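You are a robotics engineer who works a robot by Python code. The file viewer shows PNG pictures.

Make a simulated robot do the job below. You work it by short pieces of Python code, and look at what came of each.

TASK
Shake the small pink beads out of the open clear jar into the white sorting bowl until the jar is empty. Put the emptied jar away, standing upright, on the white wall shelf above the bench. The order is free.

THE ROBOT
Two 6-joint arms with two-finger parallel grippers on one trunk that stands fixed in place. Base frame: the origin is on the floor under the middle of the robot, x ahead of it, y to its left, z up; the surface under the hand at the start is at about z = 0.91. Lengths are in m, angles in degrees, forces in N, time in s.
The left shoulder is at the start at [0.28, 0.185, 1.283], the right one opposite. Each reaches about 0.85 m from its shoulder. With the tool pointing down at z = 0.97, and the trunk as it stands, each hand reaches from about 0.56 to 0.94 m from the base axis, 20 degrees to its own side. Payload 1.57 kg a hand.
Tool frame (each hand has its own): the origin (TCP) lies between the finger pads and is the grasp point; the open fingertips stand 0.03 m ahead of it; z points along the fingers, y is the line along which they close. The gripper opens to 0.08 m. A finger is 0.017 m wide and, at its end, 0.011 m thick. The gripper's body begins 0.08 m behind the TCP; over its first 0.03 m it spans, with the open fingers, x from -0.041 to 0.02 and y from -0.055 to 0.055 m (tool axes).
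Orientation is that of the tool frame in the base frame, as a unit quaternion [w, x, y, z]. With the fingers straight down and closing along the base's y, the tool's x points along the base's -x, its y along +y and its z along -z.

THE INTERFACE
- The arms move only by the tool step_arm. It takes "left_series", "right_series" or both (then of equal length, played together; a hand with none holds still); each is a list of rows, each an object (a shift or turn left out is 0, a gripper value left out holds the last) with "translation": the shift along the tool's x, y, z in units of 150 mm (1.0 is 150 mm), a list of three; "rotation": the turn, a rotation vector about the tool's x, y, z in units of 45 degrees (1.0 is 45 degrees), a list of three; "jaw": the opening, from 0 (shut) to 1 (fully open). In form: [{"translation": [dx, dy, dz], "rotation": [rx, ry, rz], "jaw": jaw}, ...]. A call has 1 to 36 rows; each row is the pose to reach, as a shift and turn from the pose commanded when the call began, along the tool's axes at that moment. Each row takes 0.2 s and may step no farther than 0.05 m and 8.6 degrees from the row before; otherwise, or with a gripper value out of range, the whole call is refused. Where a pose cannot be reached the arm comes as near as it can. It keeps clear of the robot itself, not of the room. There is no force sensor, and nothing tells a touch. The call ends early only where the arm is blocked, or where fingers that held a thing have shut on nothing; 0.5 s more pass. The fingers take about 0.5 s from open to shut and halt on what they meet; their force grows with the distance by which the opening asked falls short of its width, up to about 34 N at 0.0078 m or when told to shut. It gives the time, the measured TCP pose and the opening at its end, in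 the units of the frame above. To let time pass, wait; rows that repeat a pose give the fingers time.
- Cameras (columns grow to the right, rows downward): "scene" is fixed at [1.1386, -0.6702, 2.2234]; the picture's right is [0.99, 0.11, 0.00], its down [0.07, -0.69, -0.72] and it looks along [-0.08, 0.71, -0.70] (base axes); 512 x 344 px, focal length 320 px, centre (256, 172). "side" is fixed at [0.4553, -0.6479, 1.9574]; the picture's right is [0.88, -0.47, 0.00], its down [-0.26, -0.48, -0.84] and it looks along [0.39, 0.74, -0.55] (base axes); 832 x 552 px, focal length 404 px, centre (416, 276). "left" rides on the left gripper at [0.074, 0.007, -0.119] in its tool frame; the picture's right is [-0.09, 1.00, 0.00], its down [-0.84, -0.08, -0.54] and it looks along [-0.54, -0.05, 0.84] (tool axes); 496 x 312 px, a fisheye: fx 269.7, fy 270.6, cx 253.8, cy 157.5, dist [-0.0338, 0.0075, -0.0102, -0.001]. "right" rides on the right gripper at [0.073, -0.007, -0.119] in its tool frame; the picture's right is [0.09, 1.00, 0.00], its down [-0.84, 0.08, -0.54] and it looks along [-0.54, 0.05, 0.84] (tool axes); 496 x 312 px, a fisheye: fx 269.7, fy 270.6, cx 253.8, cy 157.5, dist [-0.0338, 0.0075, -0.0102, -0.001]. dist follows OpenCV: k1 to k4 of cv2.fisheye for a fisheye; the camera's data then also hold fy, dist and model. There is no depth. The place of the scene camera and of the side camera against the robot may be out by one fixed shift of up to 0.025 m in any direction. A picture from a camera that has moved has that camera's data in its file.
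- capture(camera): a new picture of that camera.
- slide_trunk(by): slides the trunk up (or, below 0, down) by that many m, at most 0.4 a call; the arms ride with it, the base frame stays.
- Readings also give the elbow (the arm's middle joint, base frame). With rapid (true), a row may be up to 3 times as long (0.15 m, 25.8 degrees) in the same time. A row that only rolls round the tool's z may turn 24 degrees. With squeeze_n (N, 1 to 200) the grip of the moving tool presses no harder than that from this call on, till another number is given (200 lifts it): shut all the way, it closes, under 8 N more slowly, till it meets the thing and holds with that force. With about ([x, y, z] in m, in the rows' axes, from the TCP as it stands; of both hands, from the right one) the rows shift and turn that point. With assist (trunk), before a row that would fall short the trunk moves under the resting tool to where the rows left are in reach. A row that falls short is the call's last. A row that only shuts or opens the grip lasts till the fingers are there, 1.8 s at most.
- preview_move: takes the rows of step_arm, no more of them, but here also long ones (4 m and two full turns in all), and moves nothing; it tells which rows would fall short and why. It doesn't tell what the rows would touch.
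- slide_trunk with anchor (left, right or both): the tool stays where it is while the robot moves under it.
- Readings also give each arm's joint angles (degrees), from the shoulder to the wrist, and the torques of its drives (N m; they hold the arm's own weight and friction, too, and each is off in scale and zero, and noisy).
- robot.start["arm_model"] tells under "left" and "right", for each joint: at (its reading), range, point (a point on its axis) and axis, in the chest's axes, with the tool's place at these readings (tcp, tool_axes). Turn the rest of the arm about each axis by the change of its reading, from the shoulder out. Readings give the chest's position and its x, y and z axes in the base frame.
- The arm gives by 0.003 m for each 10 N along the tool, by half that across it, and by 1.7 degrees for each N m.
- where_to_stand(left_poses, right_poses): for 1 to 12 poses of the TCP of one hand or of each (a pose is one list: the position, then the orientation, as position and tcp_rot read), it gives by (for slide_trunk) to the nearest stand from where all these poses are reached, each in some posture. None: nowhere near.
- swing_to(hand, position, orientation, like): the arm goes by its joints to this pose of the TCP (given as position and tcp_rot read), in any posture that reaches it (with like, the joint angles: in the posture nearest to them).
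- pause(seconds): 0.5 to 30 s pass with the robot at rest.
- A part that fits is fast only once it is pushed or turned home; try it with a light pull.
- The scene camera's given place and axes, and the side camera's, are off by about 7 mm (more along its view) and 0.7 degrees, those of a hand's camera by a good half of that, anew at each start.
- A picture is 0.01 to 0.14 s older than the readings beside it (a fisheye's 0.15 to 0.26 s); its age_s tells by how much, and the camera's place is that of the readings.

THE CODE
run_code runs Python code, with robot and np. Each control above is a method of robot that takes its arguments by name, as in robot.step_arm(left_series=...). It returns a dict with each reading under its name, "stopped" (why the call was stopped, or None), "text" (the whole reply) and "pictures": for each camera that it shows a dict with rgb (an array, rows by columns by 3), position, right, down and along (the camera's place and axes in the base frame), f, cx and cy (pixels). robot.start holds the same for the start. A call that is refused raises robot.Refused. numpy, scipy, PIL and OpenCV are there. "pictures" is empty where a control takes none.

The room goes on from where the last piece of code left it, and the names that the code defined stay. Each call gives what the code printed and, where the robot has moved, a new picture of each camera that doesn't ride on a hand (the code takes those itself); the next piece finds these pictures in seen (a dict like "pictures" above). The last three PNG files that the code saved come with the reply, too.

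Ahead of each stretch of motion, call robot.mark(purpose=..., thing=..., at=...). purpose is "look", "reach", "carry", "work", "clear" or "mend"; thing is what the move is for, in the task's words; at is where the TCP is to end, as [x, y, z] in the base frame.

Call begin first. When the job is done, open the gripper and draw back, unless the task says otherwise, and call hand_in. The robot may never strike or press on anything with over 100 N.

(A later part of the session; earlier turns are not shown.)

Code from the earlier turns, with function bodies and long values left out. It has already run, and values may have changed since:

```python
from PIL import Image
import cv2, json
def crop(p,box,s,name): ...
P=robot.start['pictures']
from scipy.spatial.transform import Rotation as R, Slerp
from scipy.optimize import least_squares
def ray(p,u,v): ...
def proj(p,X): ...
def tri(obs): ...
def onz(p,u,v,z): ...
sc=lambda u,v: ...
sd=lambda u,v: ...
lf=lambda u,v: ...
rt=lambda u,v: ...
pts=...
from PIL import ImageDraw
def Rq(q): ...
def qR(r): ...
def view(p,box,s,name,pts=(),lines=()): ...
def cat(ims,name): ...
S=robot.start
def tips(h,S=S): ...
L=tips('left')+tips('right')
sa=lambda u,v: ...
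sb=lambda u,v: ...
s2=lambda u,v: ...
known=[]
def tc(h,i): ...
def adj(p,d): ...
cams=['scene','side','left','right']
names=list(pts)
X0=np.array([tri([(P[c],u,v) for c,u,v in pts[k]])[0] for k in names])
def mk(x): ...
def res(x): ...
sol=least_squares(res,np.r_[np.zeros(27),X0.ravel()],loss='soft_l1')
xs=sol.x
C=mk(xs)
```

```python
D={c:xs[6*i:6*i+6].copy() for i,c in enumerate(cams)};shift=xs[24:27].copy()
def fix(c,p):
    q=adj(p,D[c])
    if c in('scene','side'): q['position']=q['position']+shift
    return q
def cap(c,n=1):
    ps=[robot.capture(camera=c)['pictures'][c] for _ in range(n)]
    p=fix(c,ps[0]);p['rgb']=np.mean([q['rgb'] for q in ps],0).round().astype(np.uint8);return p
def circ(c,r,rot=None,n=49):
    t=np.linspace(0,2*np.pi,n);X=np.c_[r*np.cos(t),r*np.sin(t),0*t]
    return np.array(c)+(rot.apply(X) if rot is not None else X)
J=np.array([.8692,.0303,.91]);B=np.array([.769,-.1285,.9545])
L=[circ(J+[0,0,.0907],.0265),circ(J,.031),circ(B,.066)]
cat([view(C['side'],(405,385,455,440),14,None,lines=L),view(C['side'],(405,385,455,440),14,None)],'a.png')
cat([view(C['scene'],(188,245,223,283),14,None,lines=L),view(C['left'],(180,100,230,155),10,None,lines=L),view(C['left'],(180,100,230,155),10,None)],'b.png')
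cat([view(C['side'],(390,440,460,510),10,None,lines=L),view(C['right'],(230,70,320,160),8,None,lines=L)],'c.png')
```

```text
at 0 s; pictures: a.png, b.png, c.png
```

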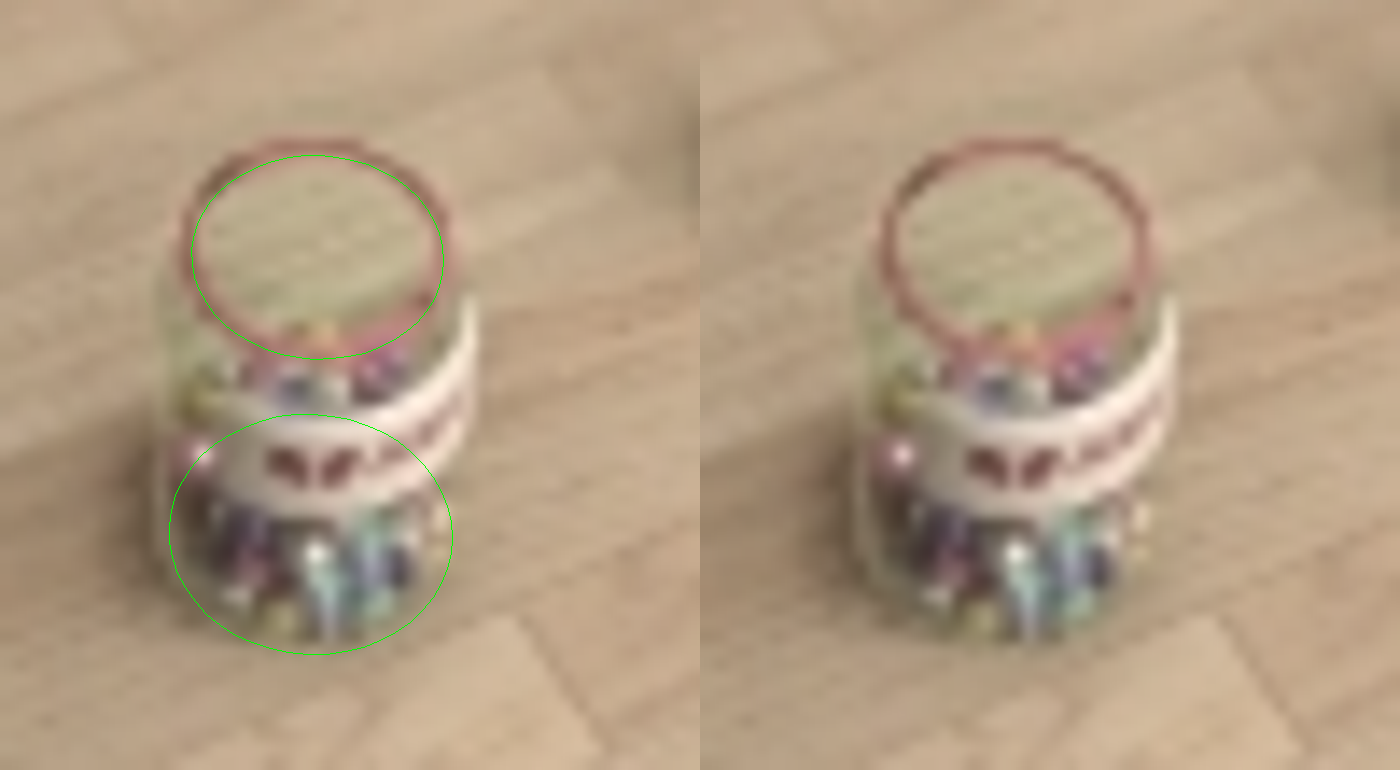

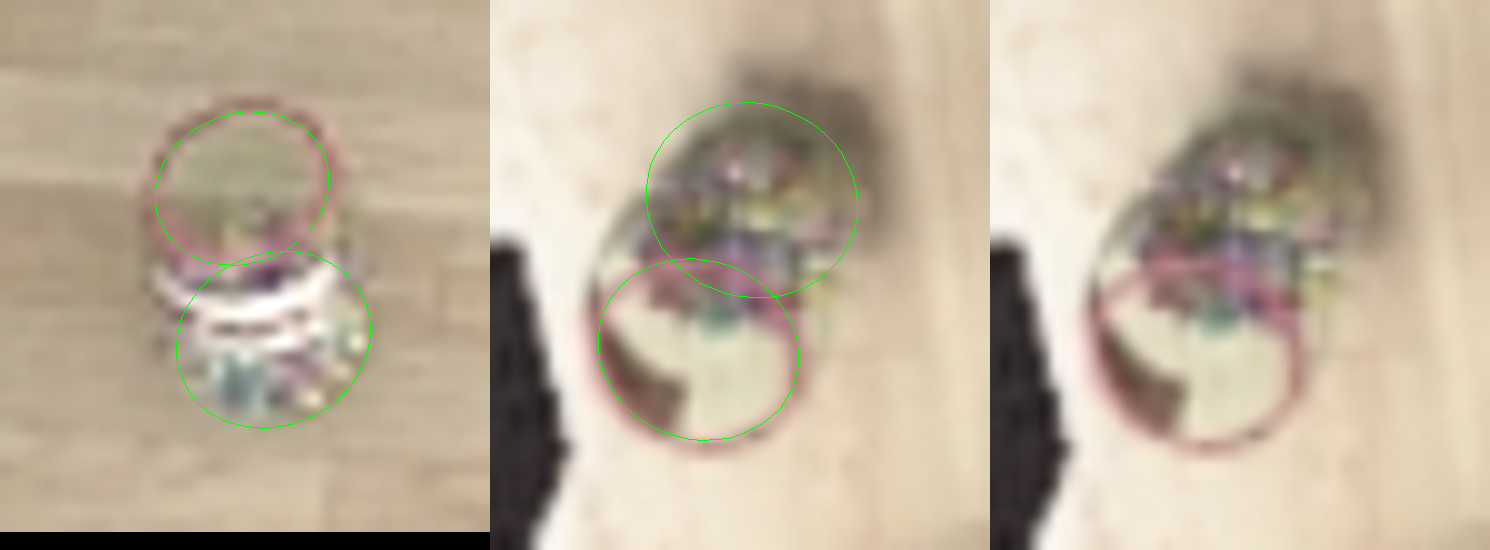

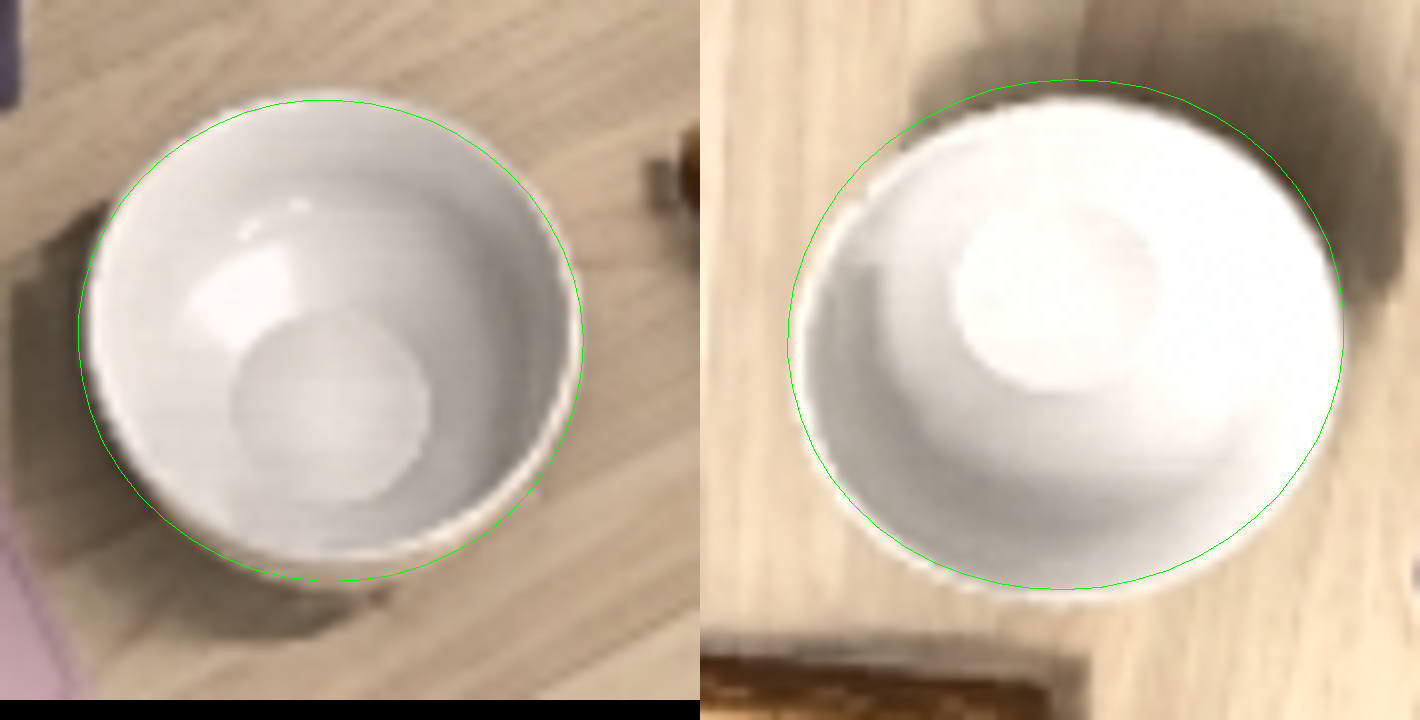

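```python
def fitcirc(obs,x0):
    def f(x):
        r=[]
        for p,uvs in obs:
            for u,v in uvs:
                X=onz(p,u,v,x[2]);r.append(np.hypot(*(X-x[:3])[:2])-x[3])
        return np.array(r)
    s=least_squares(f,x0);return s.x,np.abs(s.fun).max()
o1=[(390+u/10,440+v/10) for u,v in[(88,320),(130,190),(210,118),(330,90),(460,128),(550,220),(580,340),(540,465),(440,545),(340,562),(220,532),(125,440)]]
o2=[(230+(u-700)/8,70+v/8) for u,v in[(1075,97),(950,125),(1200,122),(1300,210),(1343,340),(1300,480),(1200,570),(1065,603),(930,570),(830,480),(790,350)]]
print(fitcirc([(C['side'],o1),(C['right'],o2)],[.769,-.128,.96,.066]))
print(tri([(C['side'],390+33,440+40.7),(C['right'],230+356/8,70+293/8)]))
def boxl(p,r,lo,hi):
    import itertools
    c=np.array(list(itertools.product(*zip(lo,hi))));out=[]
    for i in range(8):
        for j in range(i):
            if (c[i]!=c[j]).sum()==1: out.append(p+r.apply(c[[i,j]]))
    return out
L=[]
for h in('left','right'):
    pc=P[h];rc=R.from_matrix(np.array([pc['right'],pc['down'],pc['along']]).T)
    L+=boxl(pc['position'],rc,[-.014,-.014,-.025],[.014,.014,0])
    L+=boxl(np.array(S[h+'_position']),Rq(S[h+'_tcp_rot']),[-.041,-.055,-.11],[.02,.055,-.08])
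view(C['side'],(300,300,420,460),7,'a.png',lines=L)
cat([view(C['side'],(245,135,345,285),7,None,lines=L),view(C['scene'],(85,70,160,170),10,None,lines=L)],'b.png')
```

```text
(array([ 0.7703, -0.1283,  0.9597,  0.0647]), np.float64(0.0011890040664486734))
(array([ 0.7694, -0.129 ,  0.9189]), [array([ 0.1, -0.1]), array([-0. , -0.2])])
at 0 s; pictures: a.png, b.png
```

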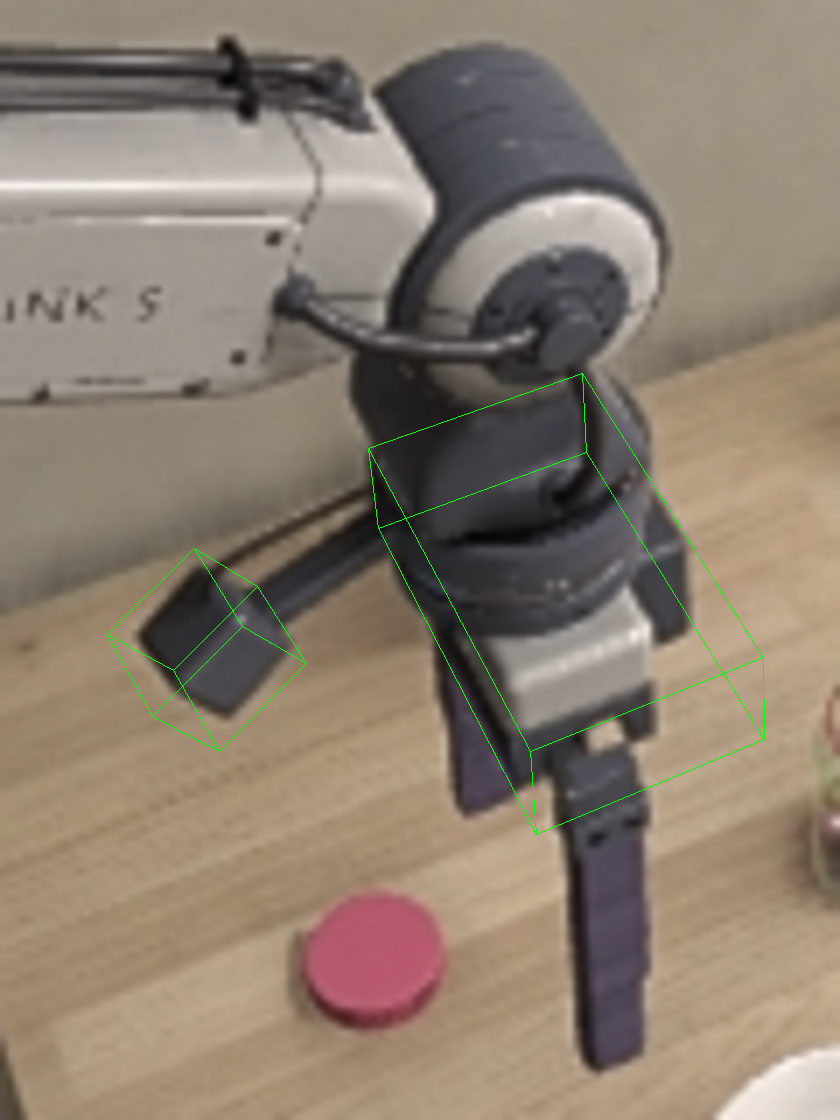

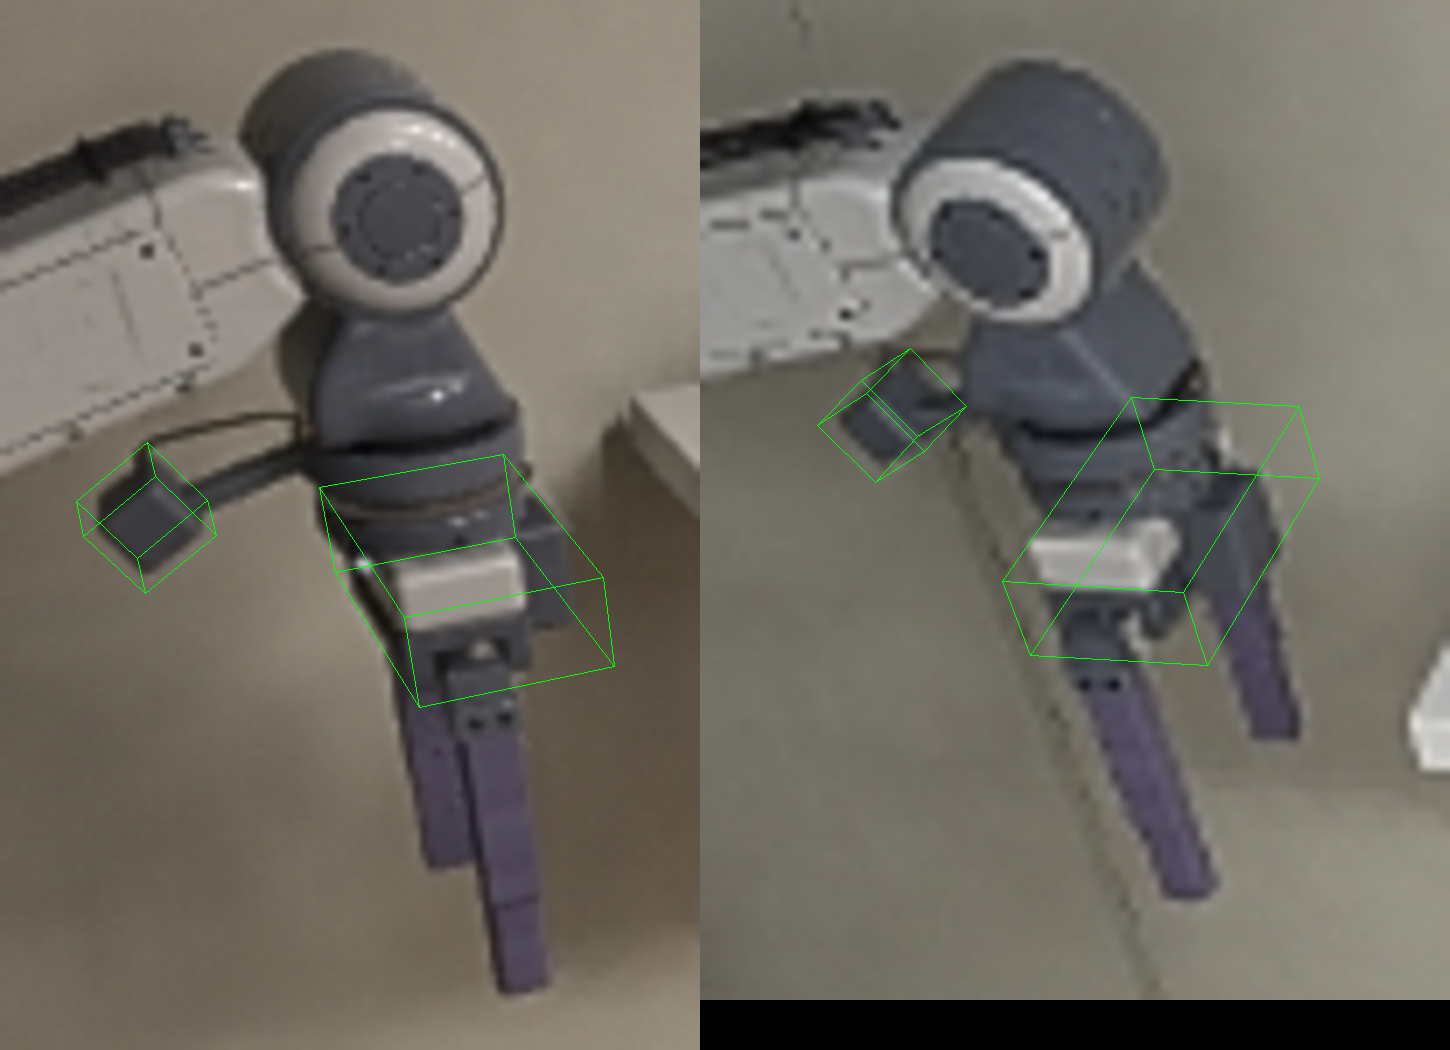

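```python
B=np.array([.770,-.1286,.960]);RB=.065
AM=S['arm_model']['left'];chest=np.array([.28,0,1.2828])
def fk(q,ch=None,full=False):
    ch=chest if ch is None else ch
    Rm=np.eye(3);t=np.zeros(3);ps=[]
    for i in range(7):
        p=np.array(AM['point'][i]);ps.append(Rm@p+t+ch)
        if i==2: continue
        r=R.from_rotvec(np.array(AM['axis'][i])*np.radians(q[i]-AM['at'][i])).as_matrix()
        t=t+Rm@(p-r@p);Rm=Rm@r
    o=(Rm@AM['tcp']+t+ch,R.from_matrix(Rm@np.array(AM['tool_axes']).T))
    return o+(ps,) if full else o
def ik(p,r,q0,ch=None):
    def f(q):
        a,b=fk(q,ch);return np.r_[a-p,.3*(b*r.inv()).as_rotvec(),q[2]]
    s=least_squares(f,q0);return s.x,np.abs(s.fun).max()
R0=Rq([0,0,1,0])
def ori(yaw,pitch,roll=0):
    return R.from_euler('z',yaw,degrees=True)*R.from_euler('y',pitch-90,degrees=True)*R0*R.from_euler('z',roll,degrees=True)
q=np.array(AM['at'])
TH=25
for p,a in [([.79,.05,1.01],(-14.7,25,0)),([.869,.03,.955],(-14.7,25,0)),([.82,-.07,1.03],(-25,25,50)),([.82,-.08,1.02],(-26,20,100)),([.80,-.11,1.02],(-30,5,140)),([.79,-.13,1.025],(-32,0,168)),([.7,.0,1.3],(-22,25,0)),([.7,.1,1.66],(-10,25,0)),([.83,.21,1.62],(3,25,0)),([.83,.21,1.66],(3,25,0))]:
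    q,e=ik(np.array(p),ori(*a),q);up=ori(0,TH).inv().apply([0,0,1]);ax=ori(*a).apply(up)
    print(p,a,q.round(0),round(e,4),ax,np.degrees(np.arccos(ax[2])).round(0))
```

```text
code8:25: RuntimeWarning: invalid value encountered in arccos
  print(p,a,q.round(0),round(e,4),ax,np.degrees(np.arccos(ax[2])).round(0))
[0.79, 0.05, 1.01] (-14.7, 25, 0) [-15.  63.  -0. 121.   0. -69.   0.] 0.0 [-0.  0.  1.] nan
[0.869, 0.03, 0.955] (-14.7, 25, 0) [-15.  75.   0.  96.   0. -56.  -0.] 0.0 [-0.  0.  1.] nan
[0.82, -0.07, 1.03] (-25, 25, 50) [-25.  62.   0. 108.   0. -55. -50.] 0.0 [-0.4174 -0.5714  0.7066] 45.0
[0.82, -0.08, 1.02] (-26, 20, 100) [ -26.   67.   -0.  106.    0.  -62. -100.] 0.0 [-0.7966 -0.6045 -0.0033] 90.0
[0.8, -0.11, 1.02] (-30, 5, 140) [ -29.   76.   -0.  102.   -1.  -83. -140.] 0.0 [-0.7083 -0.2638 -0.6548] 131.0
[0.79, -0.13, 1.025] (-32, 0, 168) [ -32.   78.   -0.  100.   -0.  -88. -168.] 0.0 [-0.4583  0.0642 -0.8865] 152.0
[0.7, 0.0, 1.3] (-22, 25, 0) [-25.   3.  -0. 140.   6. -29.  -4.] 0.0 [ 0. -0.  1.] nan
[0.7, 0.1, 1.66] (-10, 25, 0) [-13. -12.  -0.  79.  -3.  47.   3.] 0.0 [0. 0. 1.] nan
[0.83, 0.21, 1.62] (3, 25, 0) [ 2.  7.  0. 68. -1. 40.  1.] 0.0 [0. 0. 1.] nan
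[0.83, 0.21, 1.66] (3, 25, 0) [ 2. 11. -0. 54. -1. 50.  1.] 0.0 [0. 0. 1.] nan
at 0 s; pictures: none, as the robot has not moved
```

```python
from scipy.interpolate import CubicSpline, PchipInterpolator
cmd=[np.array([.6353,.1847,1.4862]),R0]
def mkrows(poses,jaws=None):
    p0,r0=cmd;rows=[]
    for i,(p,r) in enumerate(poses):
        d={'translation':(r0.inv().apply(np.array(p)-p0)/.15).tolist(),'rotation':(np.degrees((r0.inv()*r).as_rotvec())/45).tolist()}
        if jaws is not None and jaws[i] is not None:d['jaw']=float(jaws[i])
        rows.append(d)
    return rows
def steps(poses):
    a=[tuple(cmd)]+list(poses)
    return max(np.linalg.norm(a[i+1][0]-a[i][0]) for i in range(len(poses))),max(np.degrees((a[i+1][1]*a[i][1].inv()).magnitude()) for i in range(len(poses)))
def go(poses,jaws=None,**kw):
    global last
    last=robot.step_arm(left_series=mkrows(poses,jaws),**kw)
    cmd[0],cmd[1]=np.array(poses[-1][0]),poses[-1][1]
    print(last['text']);print('stopped',last['stopped'],'err',np.array(last['left_position'])-cmd[0],np.degrees((Rq(last['left_tcp_rot'])*cmd[1].inv()).as_rotvec()))
def ease(n,a=.25):
    t=np.arange(1,n+1)/n;v=1/(1-a)
    return np.where(t<a,v*t*t/(2*a),np.where(t>1-a,1-v*(1-t)**2/(2*a),v*(t-a/2)))
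def path(W,n,ts=None,a=.25):
    W=np.array(W,float)
    if ts is None:
        d=np.maximum(np.linalg.norm(np.diff(W[:,:3],axis=0),axis=1)/.05,np.linalg.norm(np.diff(W[:,3:],axis=0),axis=1)/8.6);ts=np.r_[0,np.cumsum(d)]/d.sum()
    V=PchipInterpolator(ts,W)(ease(n,a))
    return [(v[:3],ori(*v[3:])) for v in V]
YAW=-14.7;hd=np.array([np.cos(np.radians(YAW)),np.sin(np.radians(YAW)),0])
G=np.array([.869,.0305,.956]);pre=G-.085*hd+[0,0,.06]
ps=path([[*cmd[0],0,90,0],[.69,.105,1.2,-11,50,0],[*pre,YAW,TH,0]],16)
print(steps(ps));print(robot.preview_move(left_series=mkrows(ps))['text'])
robot.mark(purpose='reach',thing='open clear jar',at=G.tolist())
go(ps)
pl=cap('left');pl1=pl
L=[circ(J+[0,0,.092],.028),circ(J,.033),circ(J+[0,0,.07],.034)]
cat([view(pl,(150,30,350,280),4,None,lines=L).rotate(180),view(pl,(150,30,350,280),4,None).rotate(180)],'a.png')
```

```text
(np.float64(0.043505504369831735), np.float64(6.064178436812254))
every row is in reach
time_s: 3.7
left_position: [0.7849, 0.0484, 1.0178]
left_tcp_rot: [0.532, 0.107, 0.837, -0.068]
left_width: 0.0802
left_joint angles: [-15.2, 61.9, 0.0, 122.5, 0.6, -69.3, 0.1]
left_joint torques: [-0.32, -16.1, -0.01, -1.43, 0.09, -1.5, 0.07]
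left_elbow: [0.5761, 0.1022, 1.4086]
right_position: [0.6364, -0.184, 1.3107]
right_tcp_rot: [0.0, 0.0, 1.0, 0.0]
right_width: 0.0799
right_joint angles: [0.0, 6.1, 0.0, 104.6, 0.0, 69.3, 0.0]
right_joint torques: [-0.26, -8.59, 0.29, -6.13, -0.02, 0.07, 0.01]
right_elbow: [0.353, -0.181, 1.6052]
left joints allow a turn about the tool's z of: [170.0, -170.0]
trunk travel left (down, up): [-0.878, 0.112]
chest position: [0.2802, -0.0003, 1.2825]
chest axes: [[1.0, 0.0, -0.0001], [0.0, 1.0, 0.0], [0.0001, 0.0, 1.0]]
stopped None err [-0.0019 -0.0037  0.0018] [0.0311 0.1156 0.1305]
at 4 s; pictures: scene, side, a.png
```

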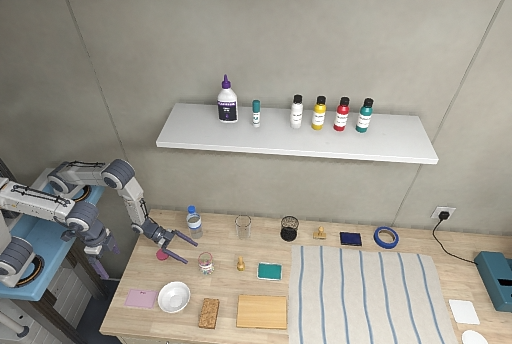

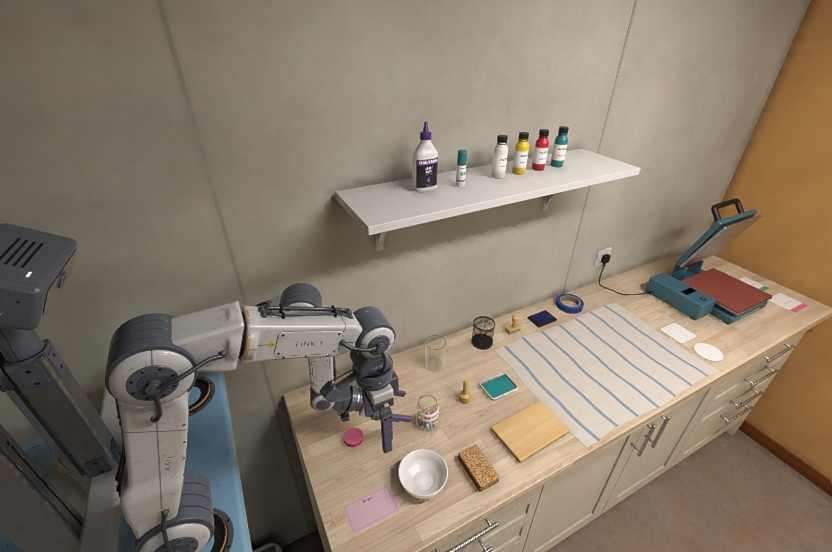

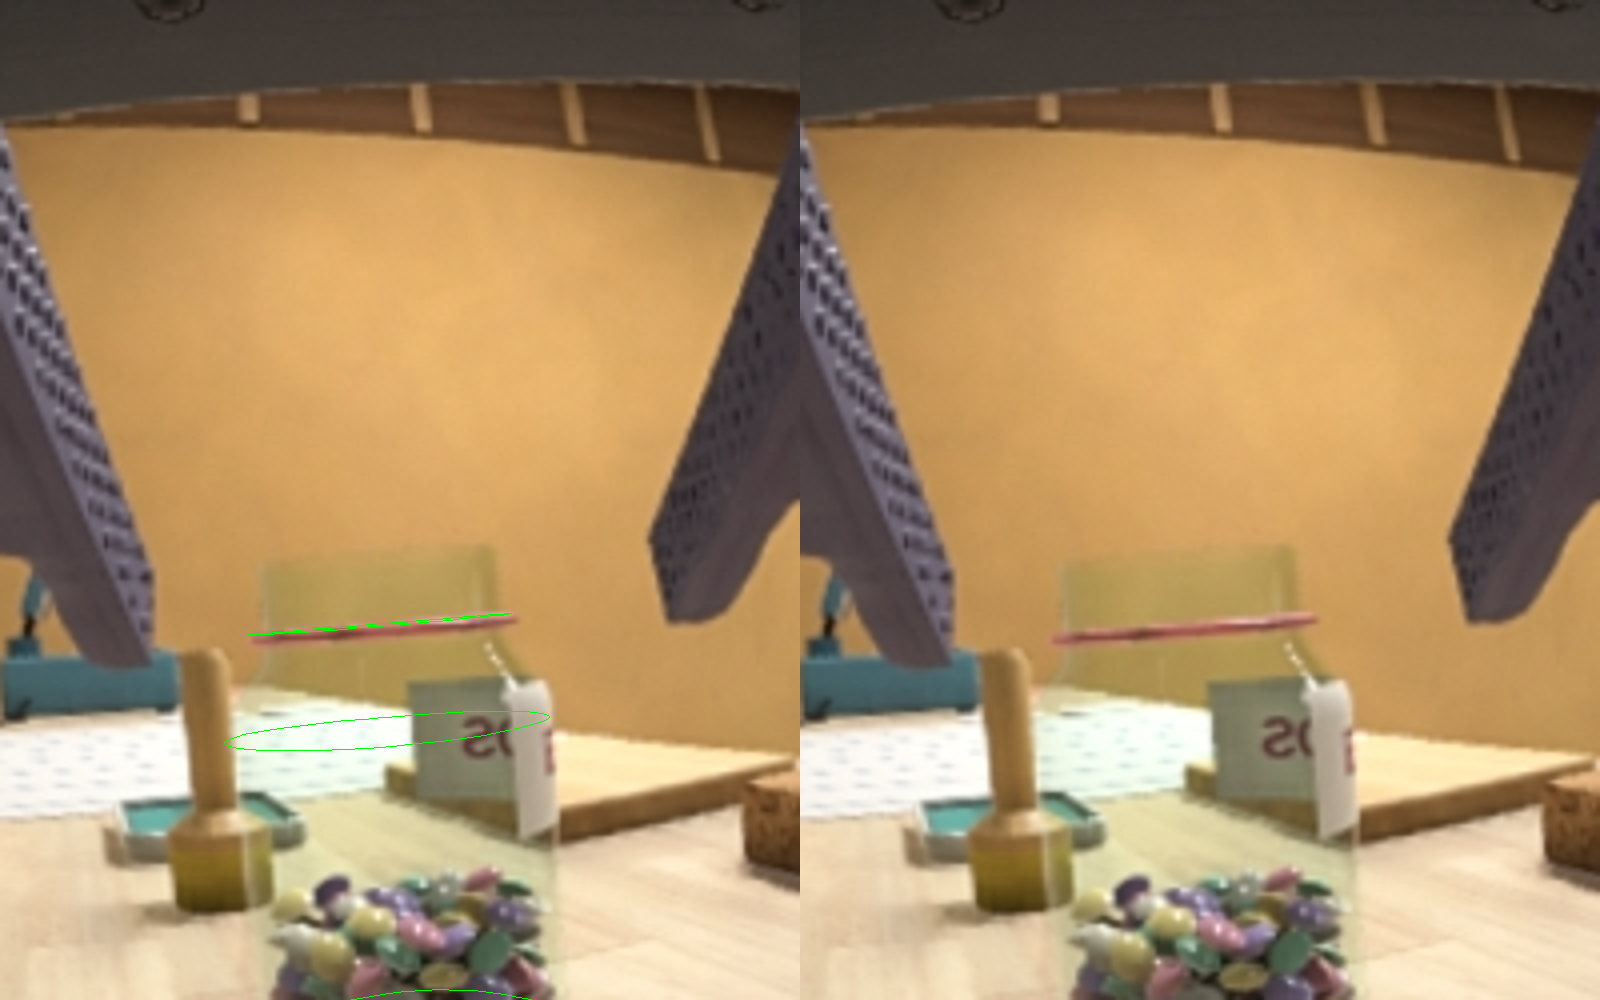

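```python
r_=robot.capture(camera='left');print(r_['text']);print({k:v for k,v in r_['pictures']['left'].items() if k!='rgb'})
print('cmd',cmd[0],'fk',fk(last['left_joint angles'])[0],'camcmd',cmd[0]+cmd[1].apply([.074,.007,-.119]))
pl=cap('left',3)
def jarlines(c,rot=None):
    rot=rot or R.identity()
    return [circ(c+rot.apply([0,0,h]),r,rot) for h,r in[(0,.032),(.078,.034),(.091,.028),(.107,.025)]]
L=jarlines(J)
cat([view(pl,(170,0,330,170),5,None,lines=L).rotate(180),view(pl,(170,0,330,170),5,None).rotate(180)],'a.png')
sc_=fix('scene',seen['scene']);sd_=fix('side',seen['side'])
T={'left_position':cmd[0],'left_tcp_rot':qR(cmd[1]),'left_width':.08}
cat([view(sc_,(165,225,225,285),12,None,lines=L+tips('left',T)),view(sd_,(385,375,445,435),12,None,lines=L+tips('left',T))],'b.png')
```

```text
taken
{'position': array([0.6539, 0.0908, 1.0029]), 'right': array([0.2896, 0.9534, 0.0842]), 'down': array([-0.1507, -0.0414,  0.9877]), 'along': array([ 0.9452, -0.2988,  0.1316]), 'f': 269.7, 'cx': 253.8, 'cy': 157.5, 'fy': 270.6, 'dist': array([-0.0338,  0.0075, -0.0102, -0.001 ]), 'model': 'fisheye', 'age_s': 0.207}
cmd [0.7868 0.0521 1.016 ] fk [0.7856 0.0499 1.0177] camcmd [0.654  0.0941 0.9992]
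at 4 s; pictures: a.png, b.png
```

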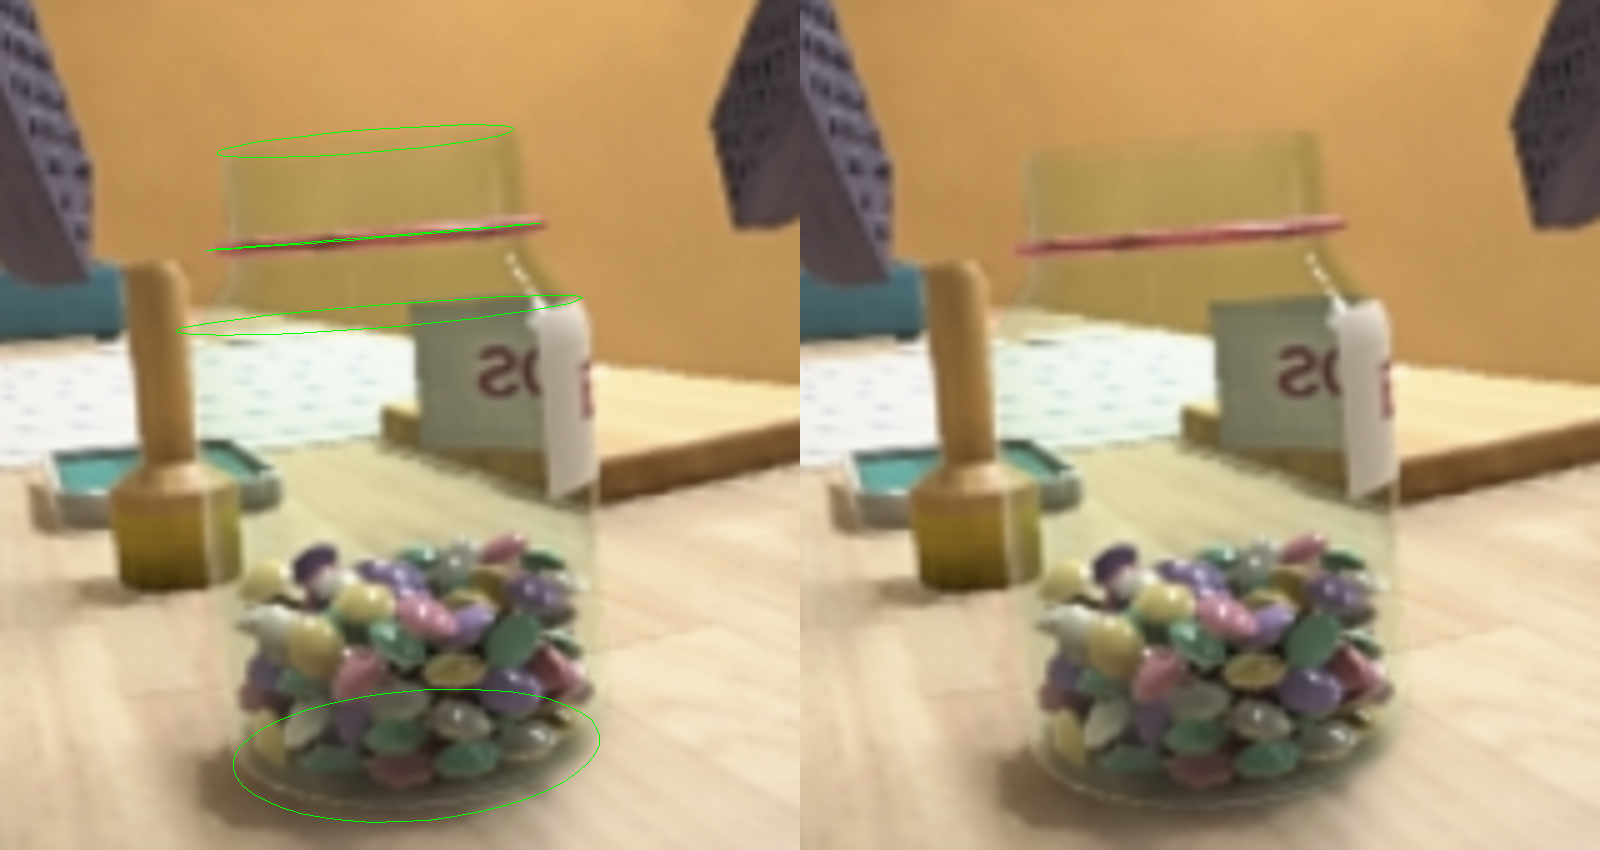

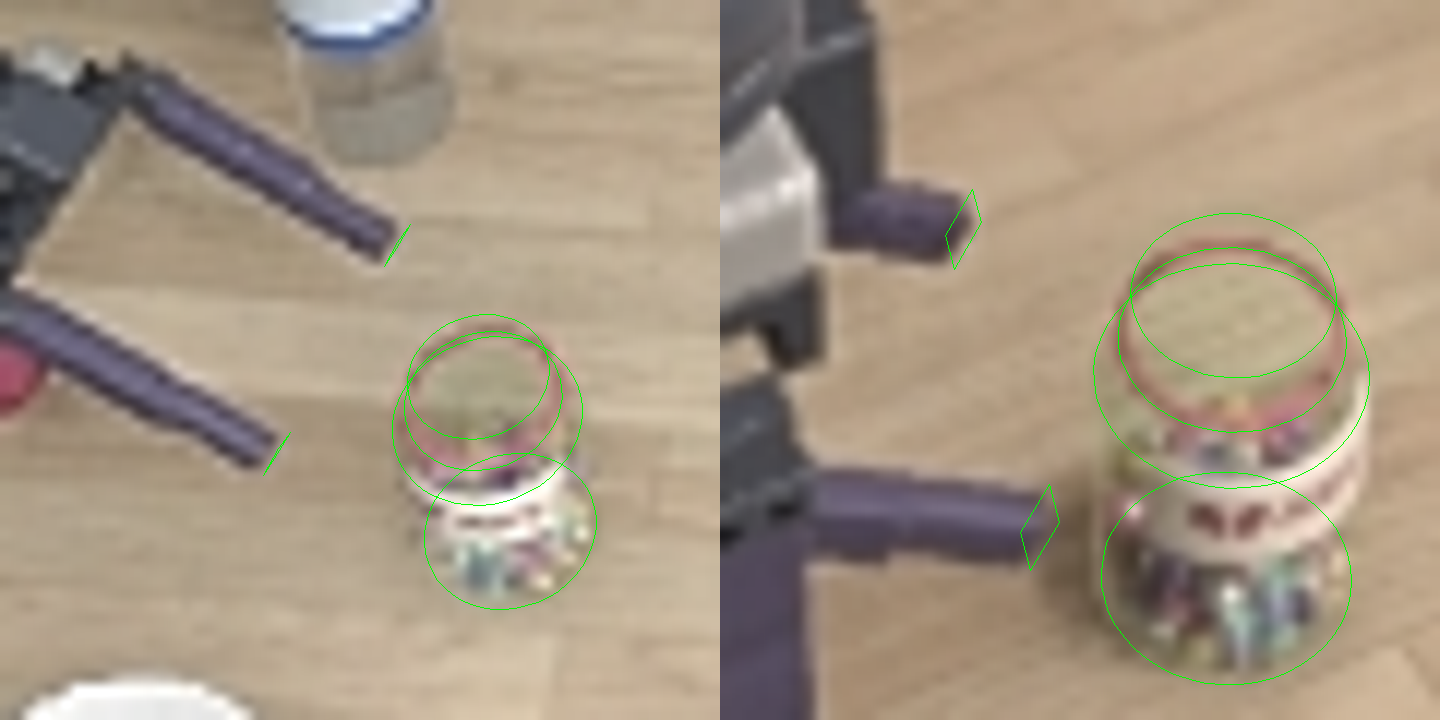

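```python
G=np.array([.869,.0318,.956])
ps=path([[*cmd[0],YAW,TH,0],[*G,YAW,TH,0]],7)
robot.mark(purpose='reach',thing='open clear jar',at=G.tolist())
go(ps+[ps[-1]]*2,[None]*8+[0],squeeze_n=28)
pl=cap('left',2);pl2=pl
cat([view(pl,(130,20,380,290),3,None,lines=jarlines(J)).rotate(180),view(pl,(130,20,380,290),3,None).rotate(180)],'a.png')
```

```text
time_s: 6.3
left_position: [0.8707, 0.0339, 0.9563]
left_tcp_rot: [0.532, 0.107, 0.837, -0.068]
left_width: 0.065
left_joint angles: [-14.3, 74.9, 0.0, 96.4, -0.3, -56.2, 0.0]
left_joint torques: [-0.15, -18.44, 0.03, -2.16, -0.11, -1.2, 0.04]
left_elbow: [0.596, 0.1041, 1.3334]
right_position: [0.6363, -0.184, 1.3107]
right_tcp_rot: [0.0, 0.0, 1.0, 0.0]
right_width: 0.0799
right_joint angles: [0.0, 6.1, 0.0, 104.6, 0.0, 69.3, 0.0]
right_joint torques: [-0.26, -9.04, 0.31, -6.04, -0.01, 0.03, 0.01]
right_elbow: [0.353, -0.181, 1.6052]
left joints allow a turn about the tool's z of: [170.0, -170.0]
trunk travel left (down, up): [-0.878, 0.112]
chest position: [0.2802, -0.0003, 1.2825]
chest axes: [[1.0, 0.0, -0.0001], [0.0, 1.0, 0.0], [0.0001, 0.0, 1.0]]
stopped None err [0.0017 0.0021 0.0003] [0.0311 0.1156 0.1305]
at 6 s; pictures: scene, side, a.png
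```

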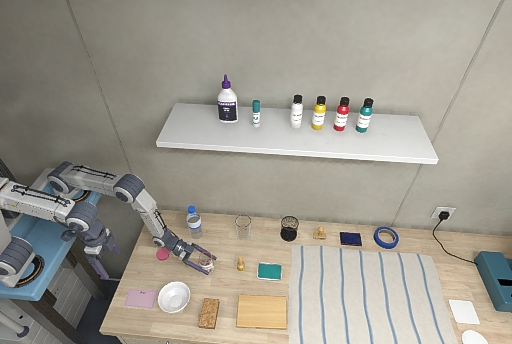

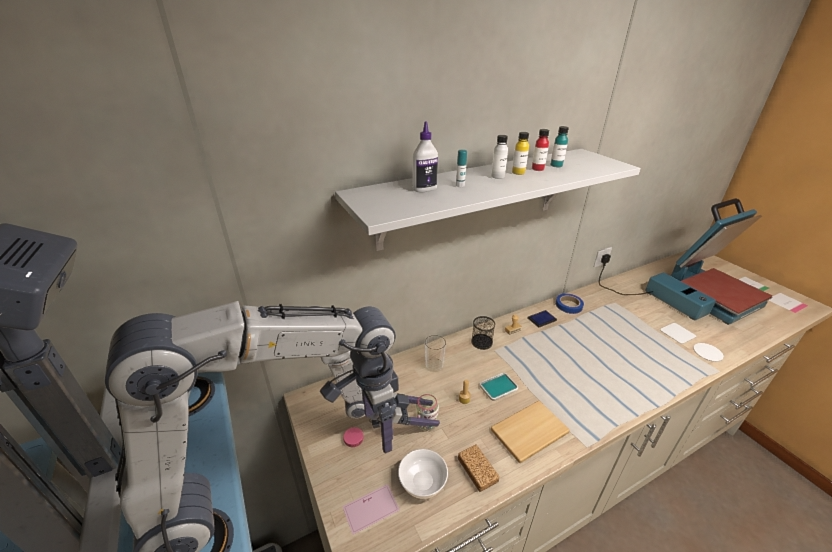

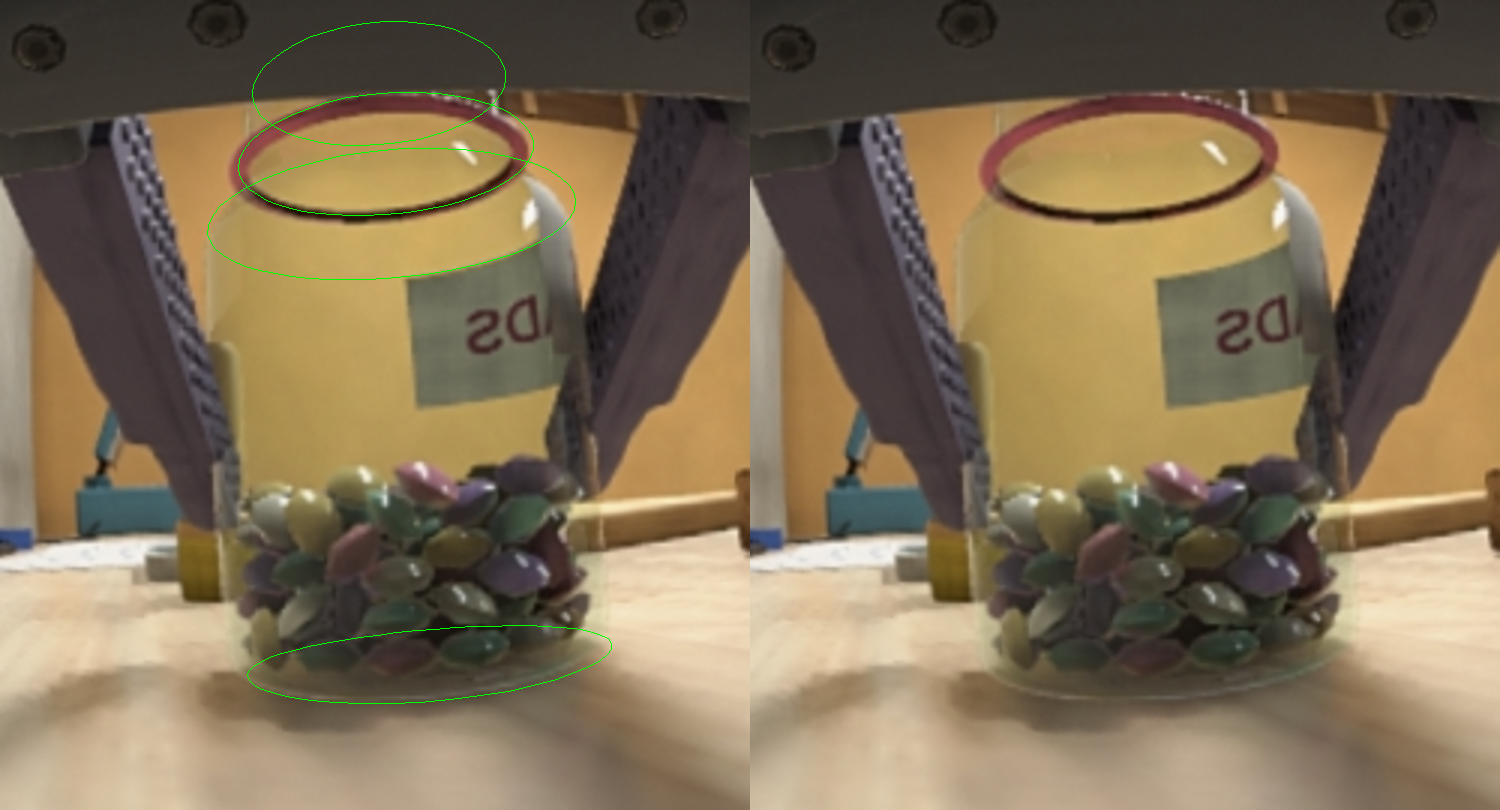

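```python
RJ=ori(0,TH).inv()   # jar axes in tool frame
up=RJ.apply([0,0,1]);HB=.045;HT=.060
def gridbox(lo,hi,d=.005):
    return np.stack(np.meshgrid(*[np.linspace(a,b,max(2,int((b-a)/d)+1)) for a,b in zip(lo,hi)]),-1).reshape(-1,3)
jp=np.vstack([circ([0,0,h-HB],np.interp(h,[0,.078,.087,.091,.092,.105],[.0335,.0335,.028,.028,.025,.025])) for h in np.linspace(0,.105,22)])
jp=RJ.apply(jp)
fing=np.vstack([gridbox([-.009,.033,-.0],[.009,.044,.03]),gridbox([-.01,.033,-.08],[.01,.049,0.003])])
hp=np.vstack([fing,fing*[1,-1,1],gridbox([-.041,-.055,-.11],[.02,.055,-.08],.008),gridbox([.06,-.006,-.145],[.096,.02,-.112],.008),
  np.vstack([circ([0,0,z],.04) for z in np.linspace(-.11,-.19,6)]),np.vstack([circ([0,0,z],.048) for z in np.linspace(-.2,-.26,4)])])
allp=np.vstack([jp,hp])
prof=np.c_[np.interp(np.linspace(0,4,50),range(5),[0,.028,.047,.059,.064]),np.interp(np.linspace(0,4,50),range(5),[.919,.919,.928,.945,.959])]
from scipy.spatial import cKDTree
kd=cKDTree(prof)
def clear(p,r):
    X=p+r.apply(allp);rr=np.hypot(*(X-B)[:,:2].T)
    return kd.query(np.c_[rr,X[:,2]])[0].min()-.001,X[:,2].min()-.91
def lip(r):
    a=r.apply(up);d=np.r_[a[:2],0];d/=np.linalg.norm(d);dn=np.array([0,0,-1.])+a*a[2];dn/=np.linalg.norm(dn)
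    return a*HT+dn*.023,d,np.degrees(np.arccos(a[2]))
def pourpose(yaw,pitch,roll,z,off):
    r=ori(yaw,pitch,roll);l,d,t=lip(r);return np.r_[B[:2],z]-d*off-l,r
q=np.array(last['left_joint angles'])
for yaw,pitch,roll in [(-24,25,70),(-25,23,85),(-25,20,100),(-25,25,115),(-26,17,110),(-26,10,105),(-27,14,120),(-28,10,130),(-29,7,140),(-30,4,150),(-31,0,165)]:
    for z in np.arange(1.05,.94,-.002):
        p,r=pourpose(yaw,pitch,roll,z,.02);c=clear(p,r)
        if c[0]<.009 or c[1]<.02:break
    q,e=ik(p,r,q);print(pitch,roll,'tilt',lip(r)[2].round(),'z',z.round(3),p,np.round(c,3),lip(r)[1],q.round(),round(e,3))
print(tri([(C['scene'],110+567/6,190+649/6),(C['side'],320+693/5,320+668/5),(C['right'],822/3,483/3)]))
```

```text
25 70 tilt 63.0 z 1.022 [ 0.8244 -0.0648  1.0149] [0.008 0.052] [-0.6492 -0.7606  0.    ] [-25.  65.   0. 106.   1. -56. -70.] 0.0
23 85 tilt 76.0 z 1.006 [ 0.8309 -0.0711  1.0141] [0.009 0.051] [-0.727  -0.6866  0.    ] [-25.  66.   0. 104.  -0. -57. -85.] 0.0
20 100 tilt 90.0 z 0.988 [ 0.8328 -0.0792  1.0112] [0.009 0.049] [-0.7859 -0.6183  0.    ] [ -26.   69.   -0.  102.    1.  -61. -100.] 0.0
25 115 tilt 100.0 z 0.972 [ 0.8342 -0.0893  1.0048] [0.009 0.043] [-0.8532 -0.5216  0.    ] [ -27.   67.    0.  100.    2.  -53. -116.] 0.0
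17 110 tilt 100.0 z 0.972 [ 0.8324 -0.0868  1.005 ] [0.008 0.044] [-0.8305 -0.5569  0.    ] [ -26.   71.   -0.  100.    0.  -65. -110.] 0.0
10 105 tilt 99.0 z 0.984 [ 0.8308 -0.0837  1.0162] [0.009 0.056] [-0.8045 -0.5939  0.    ] [ -26.   74.   -0.  100.   -0.  -74. -105.] 0.0
14 120 tilt 110.0 z 0.964 [ 0.8298 -0.0948  1.0059] [0.008 0.047] [-0.8704 -0.4923  0.    ] [ -27.   73.    0.   99.   -0.  -68. -120.] 0.0
10 130 tilt 120.0 z 0.962 [ 0.8246 -0.1028  1.0119] [0.008 0.048] [-0.904  -0.4275  0.    ] [ -28.   74.   -0.   99.   -0.  -73. -130.] 0.0
7 140 tilt 130.0 z 0.96 [ 0.8184 -0.1109  1.016 ] [0.009 0.048] [-0.9389 -0.3442  0.    ] [ -29.   76.    0.   99.   -0.  -77. -140.] 0.0
4 150 tilt 139.0 z 0.956 [ 0.8109 -0.1187  1.0163] [0.008 0.045] [-0.9721 -0.2347  0.    ] [ -30.   77.    0.   98.   -0.  -81. -150.] 0.0
0 165 tilt 151.0 z 0.954 [ 0.7988 -0.1296  1.0176] [0.009 0.043] [-0.9994  0.0343  0.    ] [ -31.   80.   -0.   97.    0.  -87. -165.] 0.0
(array([ 0.889 , -0.1141,  0.9352]), [array([-0. ,  0.2]), array([-0.1, -0.1]), array([0.2, 0.2])])
at 6 s; pictures: none, as the robot has not moved
```

```python
W=[[*cmd[0],YAW,TH,0],[.865,.022,1.005,-15.5,25,6],[.848,-.03,1.024,-21,24.5,42],[.831,-.071,1.017,-25,23,85]]
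ps=path(W,15,ts=[0,.22,.6,1],a=.2)
print(steps(ps),[np.round(clear(*p),3).tolist() for p in ps])
robot.mark(purpose='carry',thing='open clear jar',at=W[-1][:3])
go(ps)
def look(name='a.png'):
    global pl,sc_,sd_,pr
    pl=cap('left');sc_=cap('scene');sd_=cap('side');pr=cap('right')
    L=[circ(cmd[0]+(cmd[1]*RJ).apply([0,0,h-HB]),r,cmd[1]*RJ) for h,r in[(0,.032),(.09,.028),(.105,.025)]]
    cat([view(pr,(210,50,370,210),5,None,lines=L),view(sd_,(370,400,485,515),7,None)],name)
    view(pl,(0,0,496,312),3,'b.png')
look()
```

```text
(np.float64(0.01801111080009729), np.float64(10.031880059308358)) [[0.065, 0.005], [0.068, 0.016], [0.072, 0.033], [0.073, 0.046], [0.069, 0.051], [0.061, 0.054], [0.052, 0.056], [0.044, 0.058], [0.037, 0.058], [0.032, 0.059], [0.026, 0.06], [0.021, 0.059], [0.016, 0.056], [0.013, 0.055], [0.012, 0.054]]
Traceback (most recent call last):
  File "code13", line 6, in <module>
    go(ps)
    ~~^^^^
  File "code9", line 16, in go
    last=robot.step_arm(left_series=mkrows(poses,jaws),**kw)
Refused: row 7 steps farther than a row can; nothing moved
at 6 s; pictures: scene, side
```

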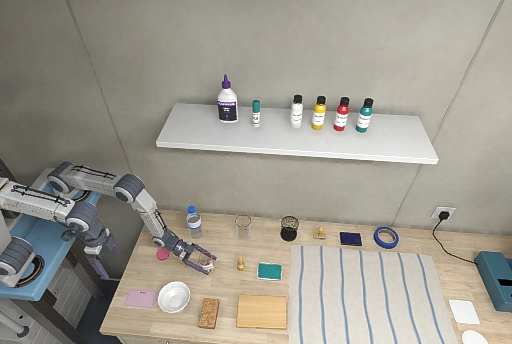

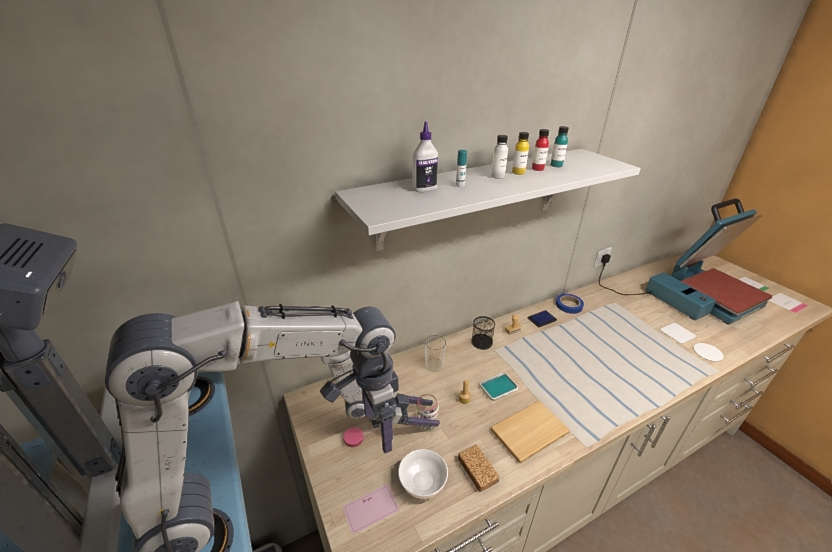

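```python
ps=path(W,19,ts=[0,.2,.58,1],a=.18)
print(steps(ps))
robot.mark(purpose='carry',thing='open clear jar',at=W[-1][:3])
go(ps)
def look(name='a.png'):
    global pl,sc_,sd_,pr
    pl=cap('left');sc_=cap('scene');sd_=cap('side');pr=cap('right')
    L=[circ(cmd[0]+(cmd[1]*RJ).apply([0,0,h-HB]),r,cmd[1]*RJ) for h,r in[(0,.032),(.09,.028),(.105,.025)]]
    cat([view(pr,(210,50,370,210),5,None,lines=L),view(sd_,(370,400,485,515),7,None)],name)
    view(pl,(0,0,496,312),3,'b.png')
look()
```

```text
(np.float64(0.015809794991599794), np.float64(7.656801293468269))
time_s: 10.6
left_position: [0.8327, -0.0699, 1.0167]
left_tcp_rot: [0.479, 0.683, 0.479, 0.274]
left_width: 0.0654
left_joint angles: [-24.6, 65.7, 0.0, 104.0, -0.7, -56.7, -84.6]
left_joint torques: [0.54, -19.16, -0.01, -2.81, -0.15, -2.02, -0.02]
left_elbow: [0.5676, 0.0549, 1.3864]
right_position: [0.6364, -0.184, 1.3107]
right_tcp_rot: [0.0, 0.0, 1.0, 0.0]
right_width: 0.0799
right_joint angles: [0.0, 6.1, 0.0, 104.6, 0.0, 69.3, 0.0]
right_joint torques: [-0.27, -8.97, 0.3, -6.07, -0.02, 0.03, 0.02]
right_elbow: [0.353, -0.181, 1.6052]
left joints allow a turn about the tool's z of: [80.0, -250.0]
trunk travel left (down, up): [-0.878, 0.112]
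chest position: [0.2803, -0.0003, 1.2825]
chest axes: [[1.0, 0.0, -0.0001], [0.0, 1.0, 0.0], [0.0001, 0.0, 1.0]]
stopped None err [ 0.0017  0.0011 -0.0003] [-0.2134  0.1348 -0.0803]
at 11 s; pictures: scene, side, a.png, b.png
```

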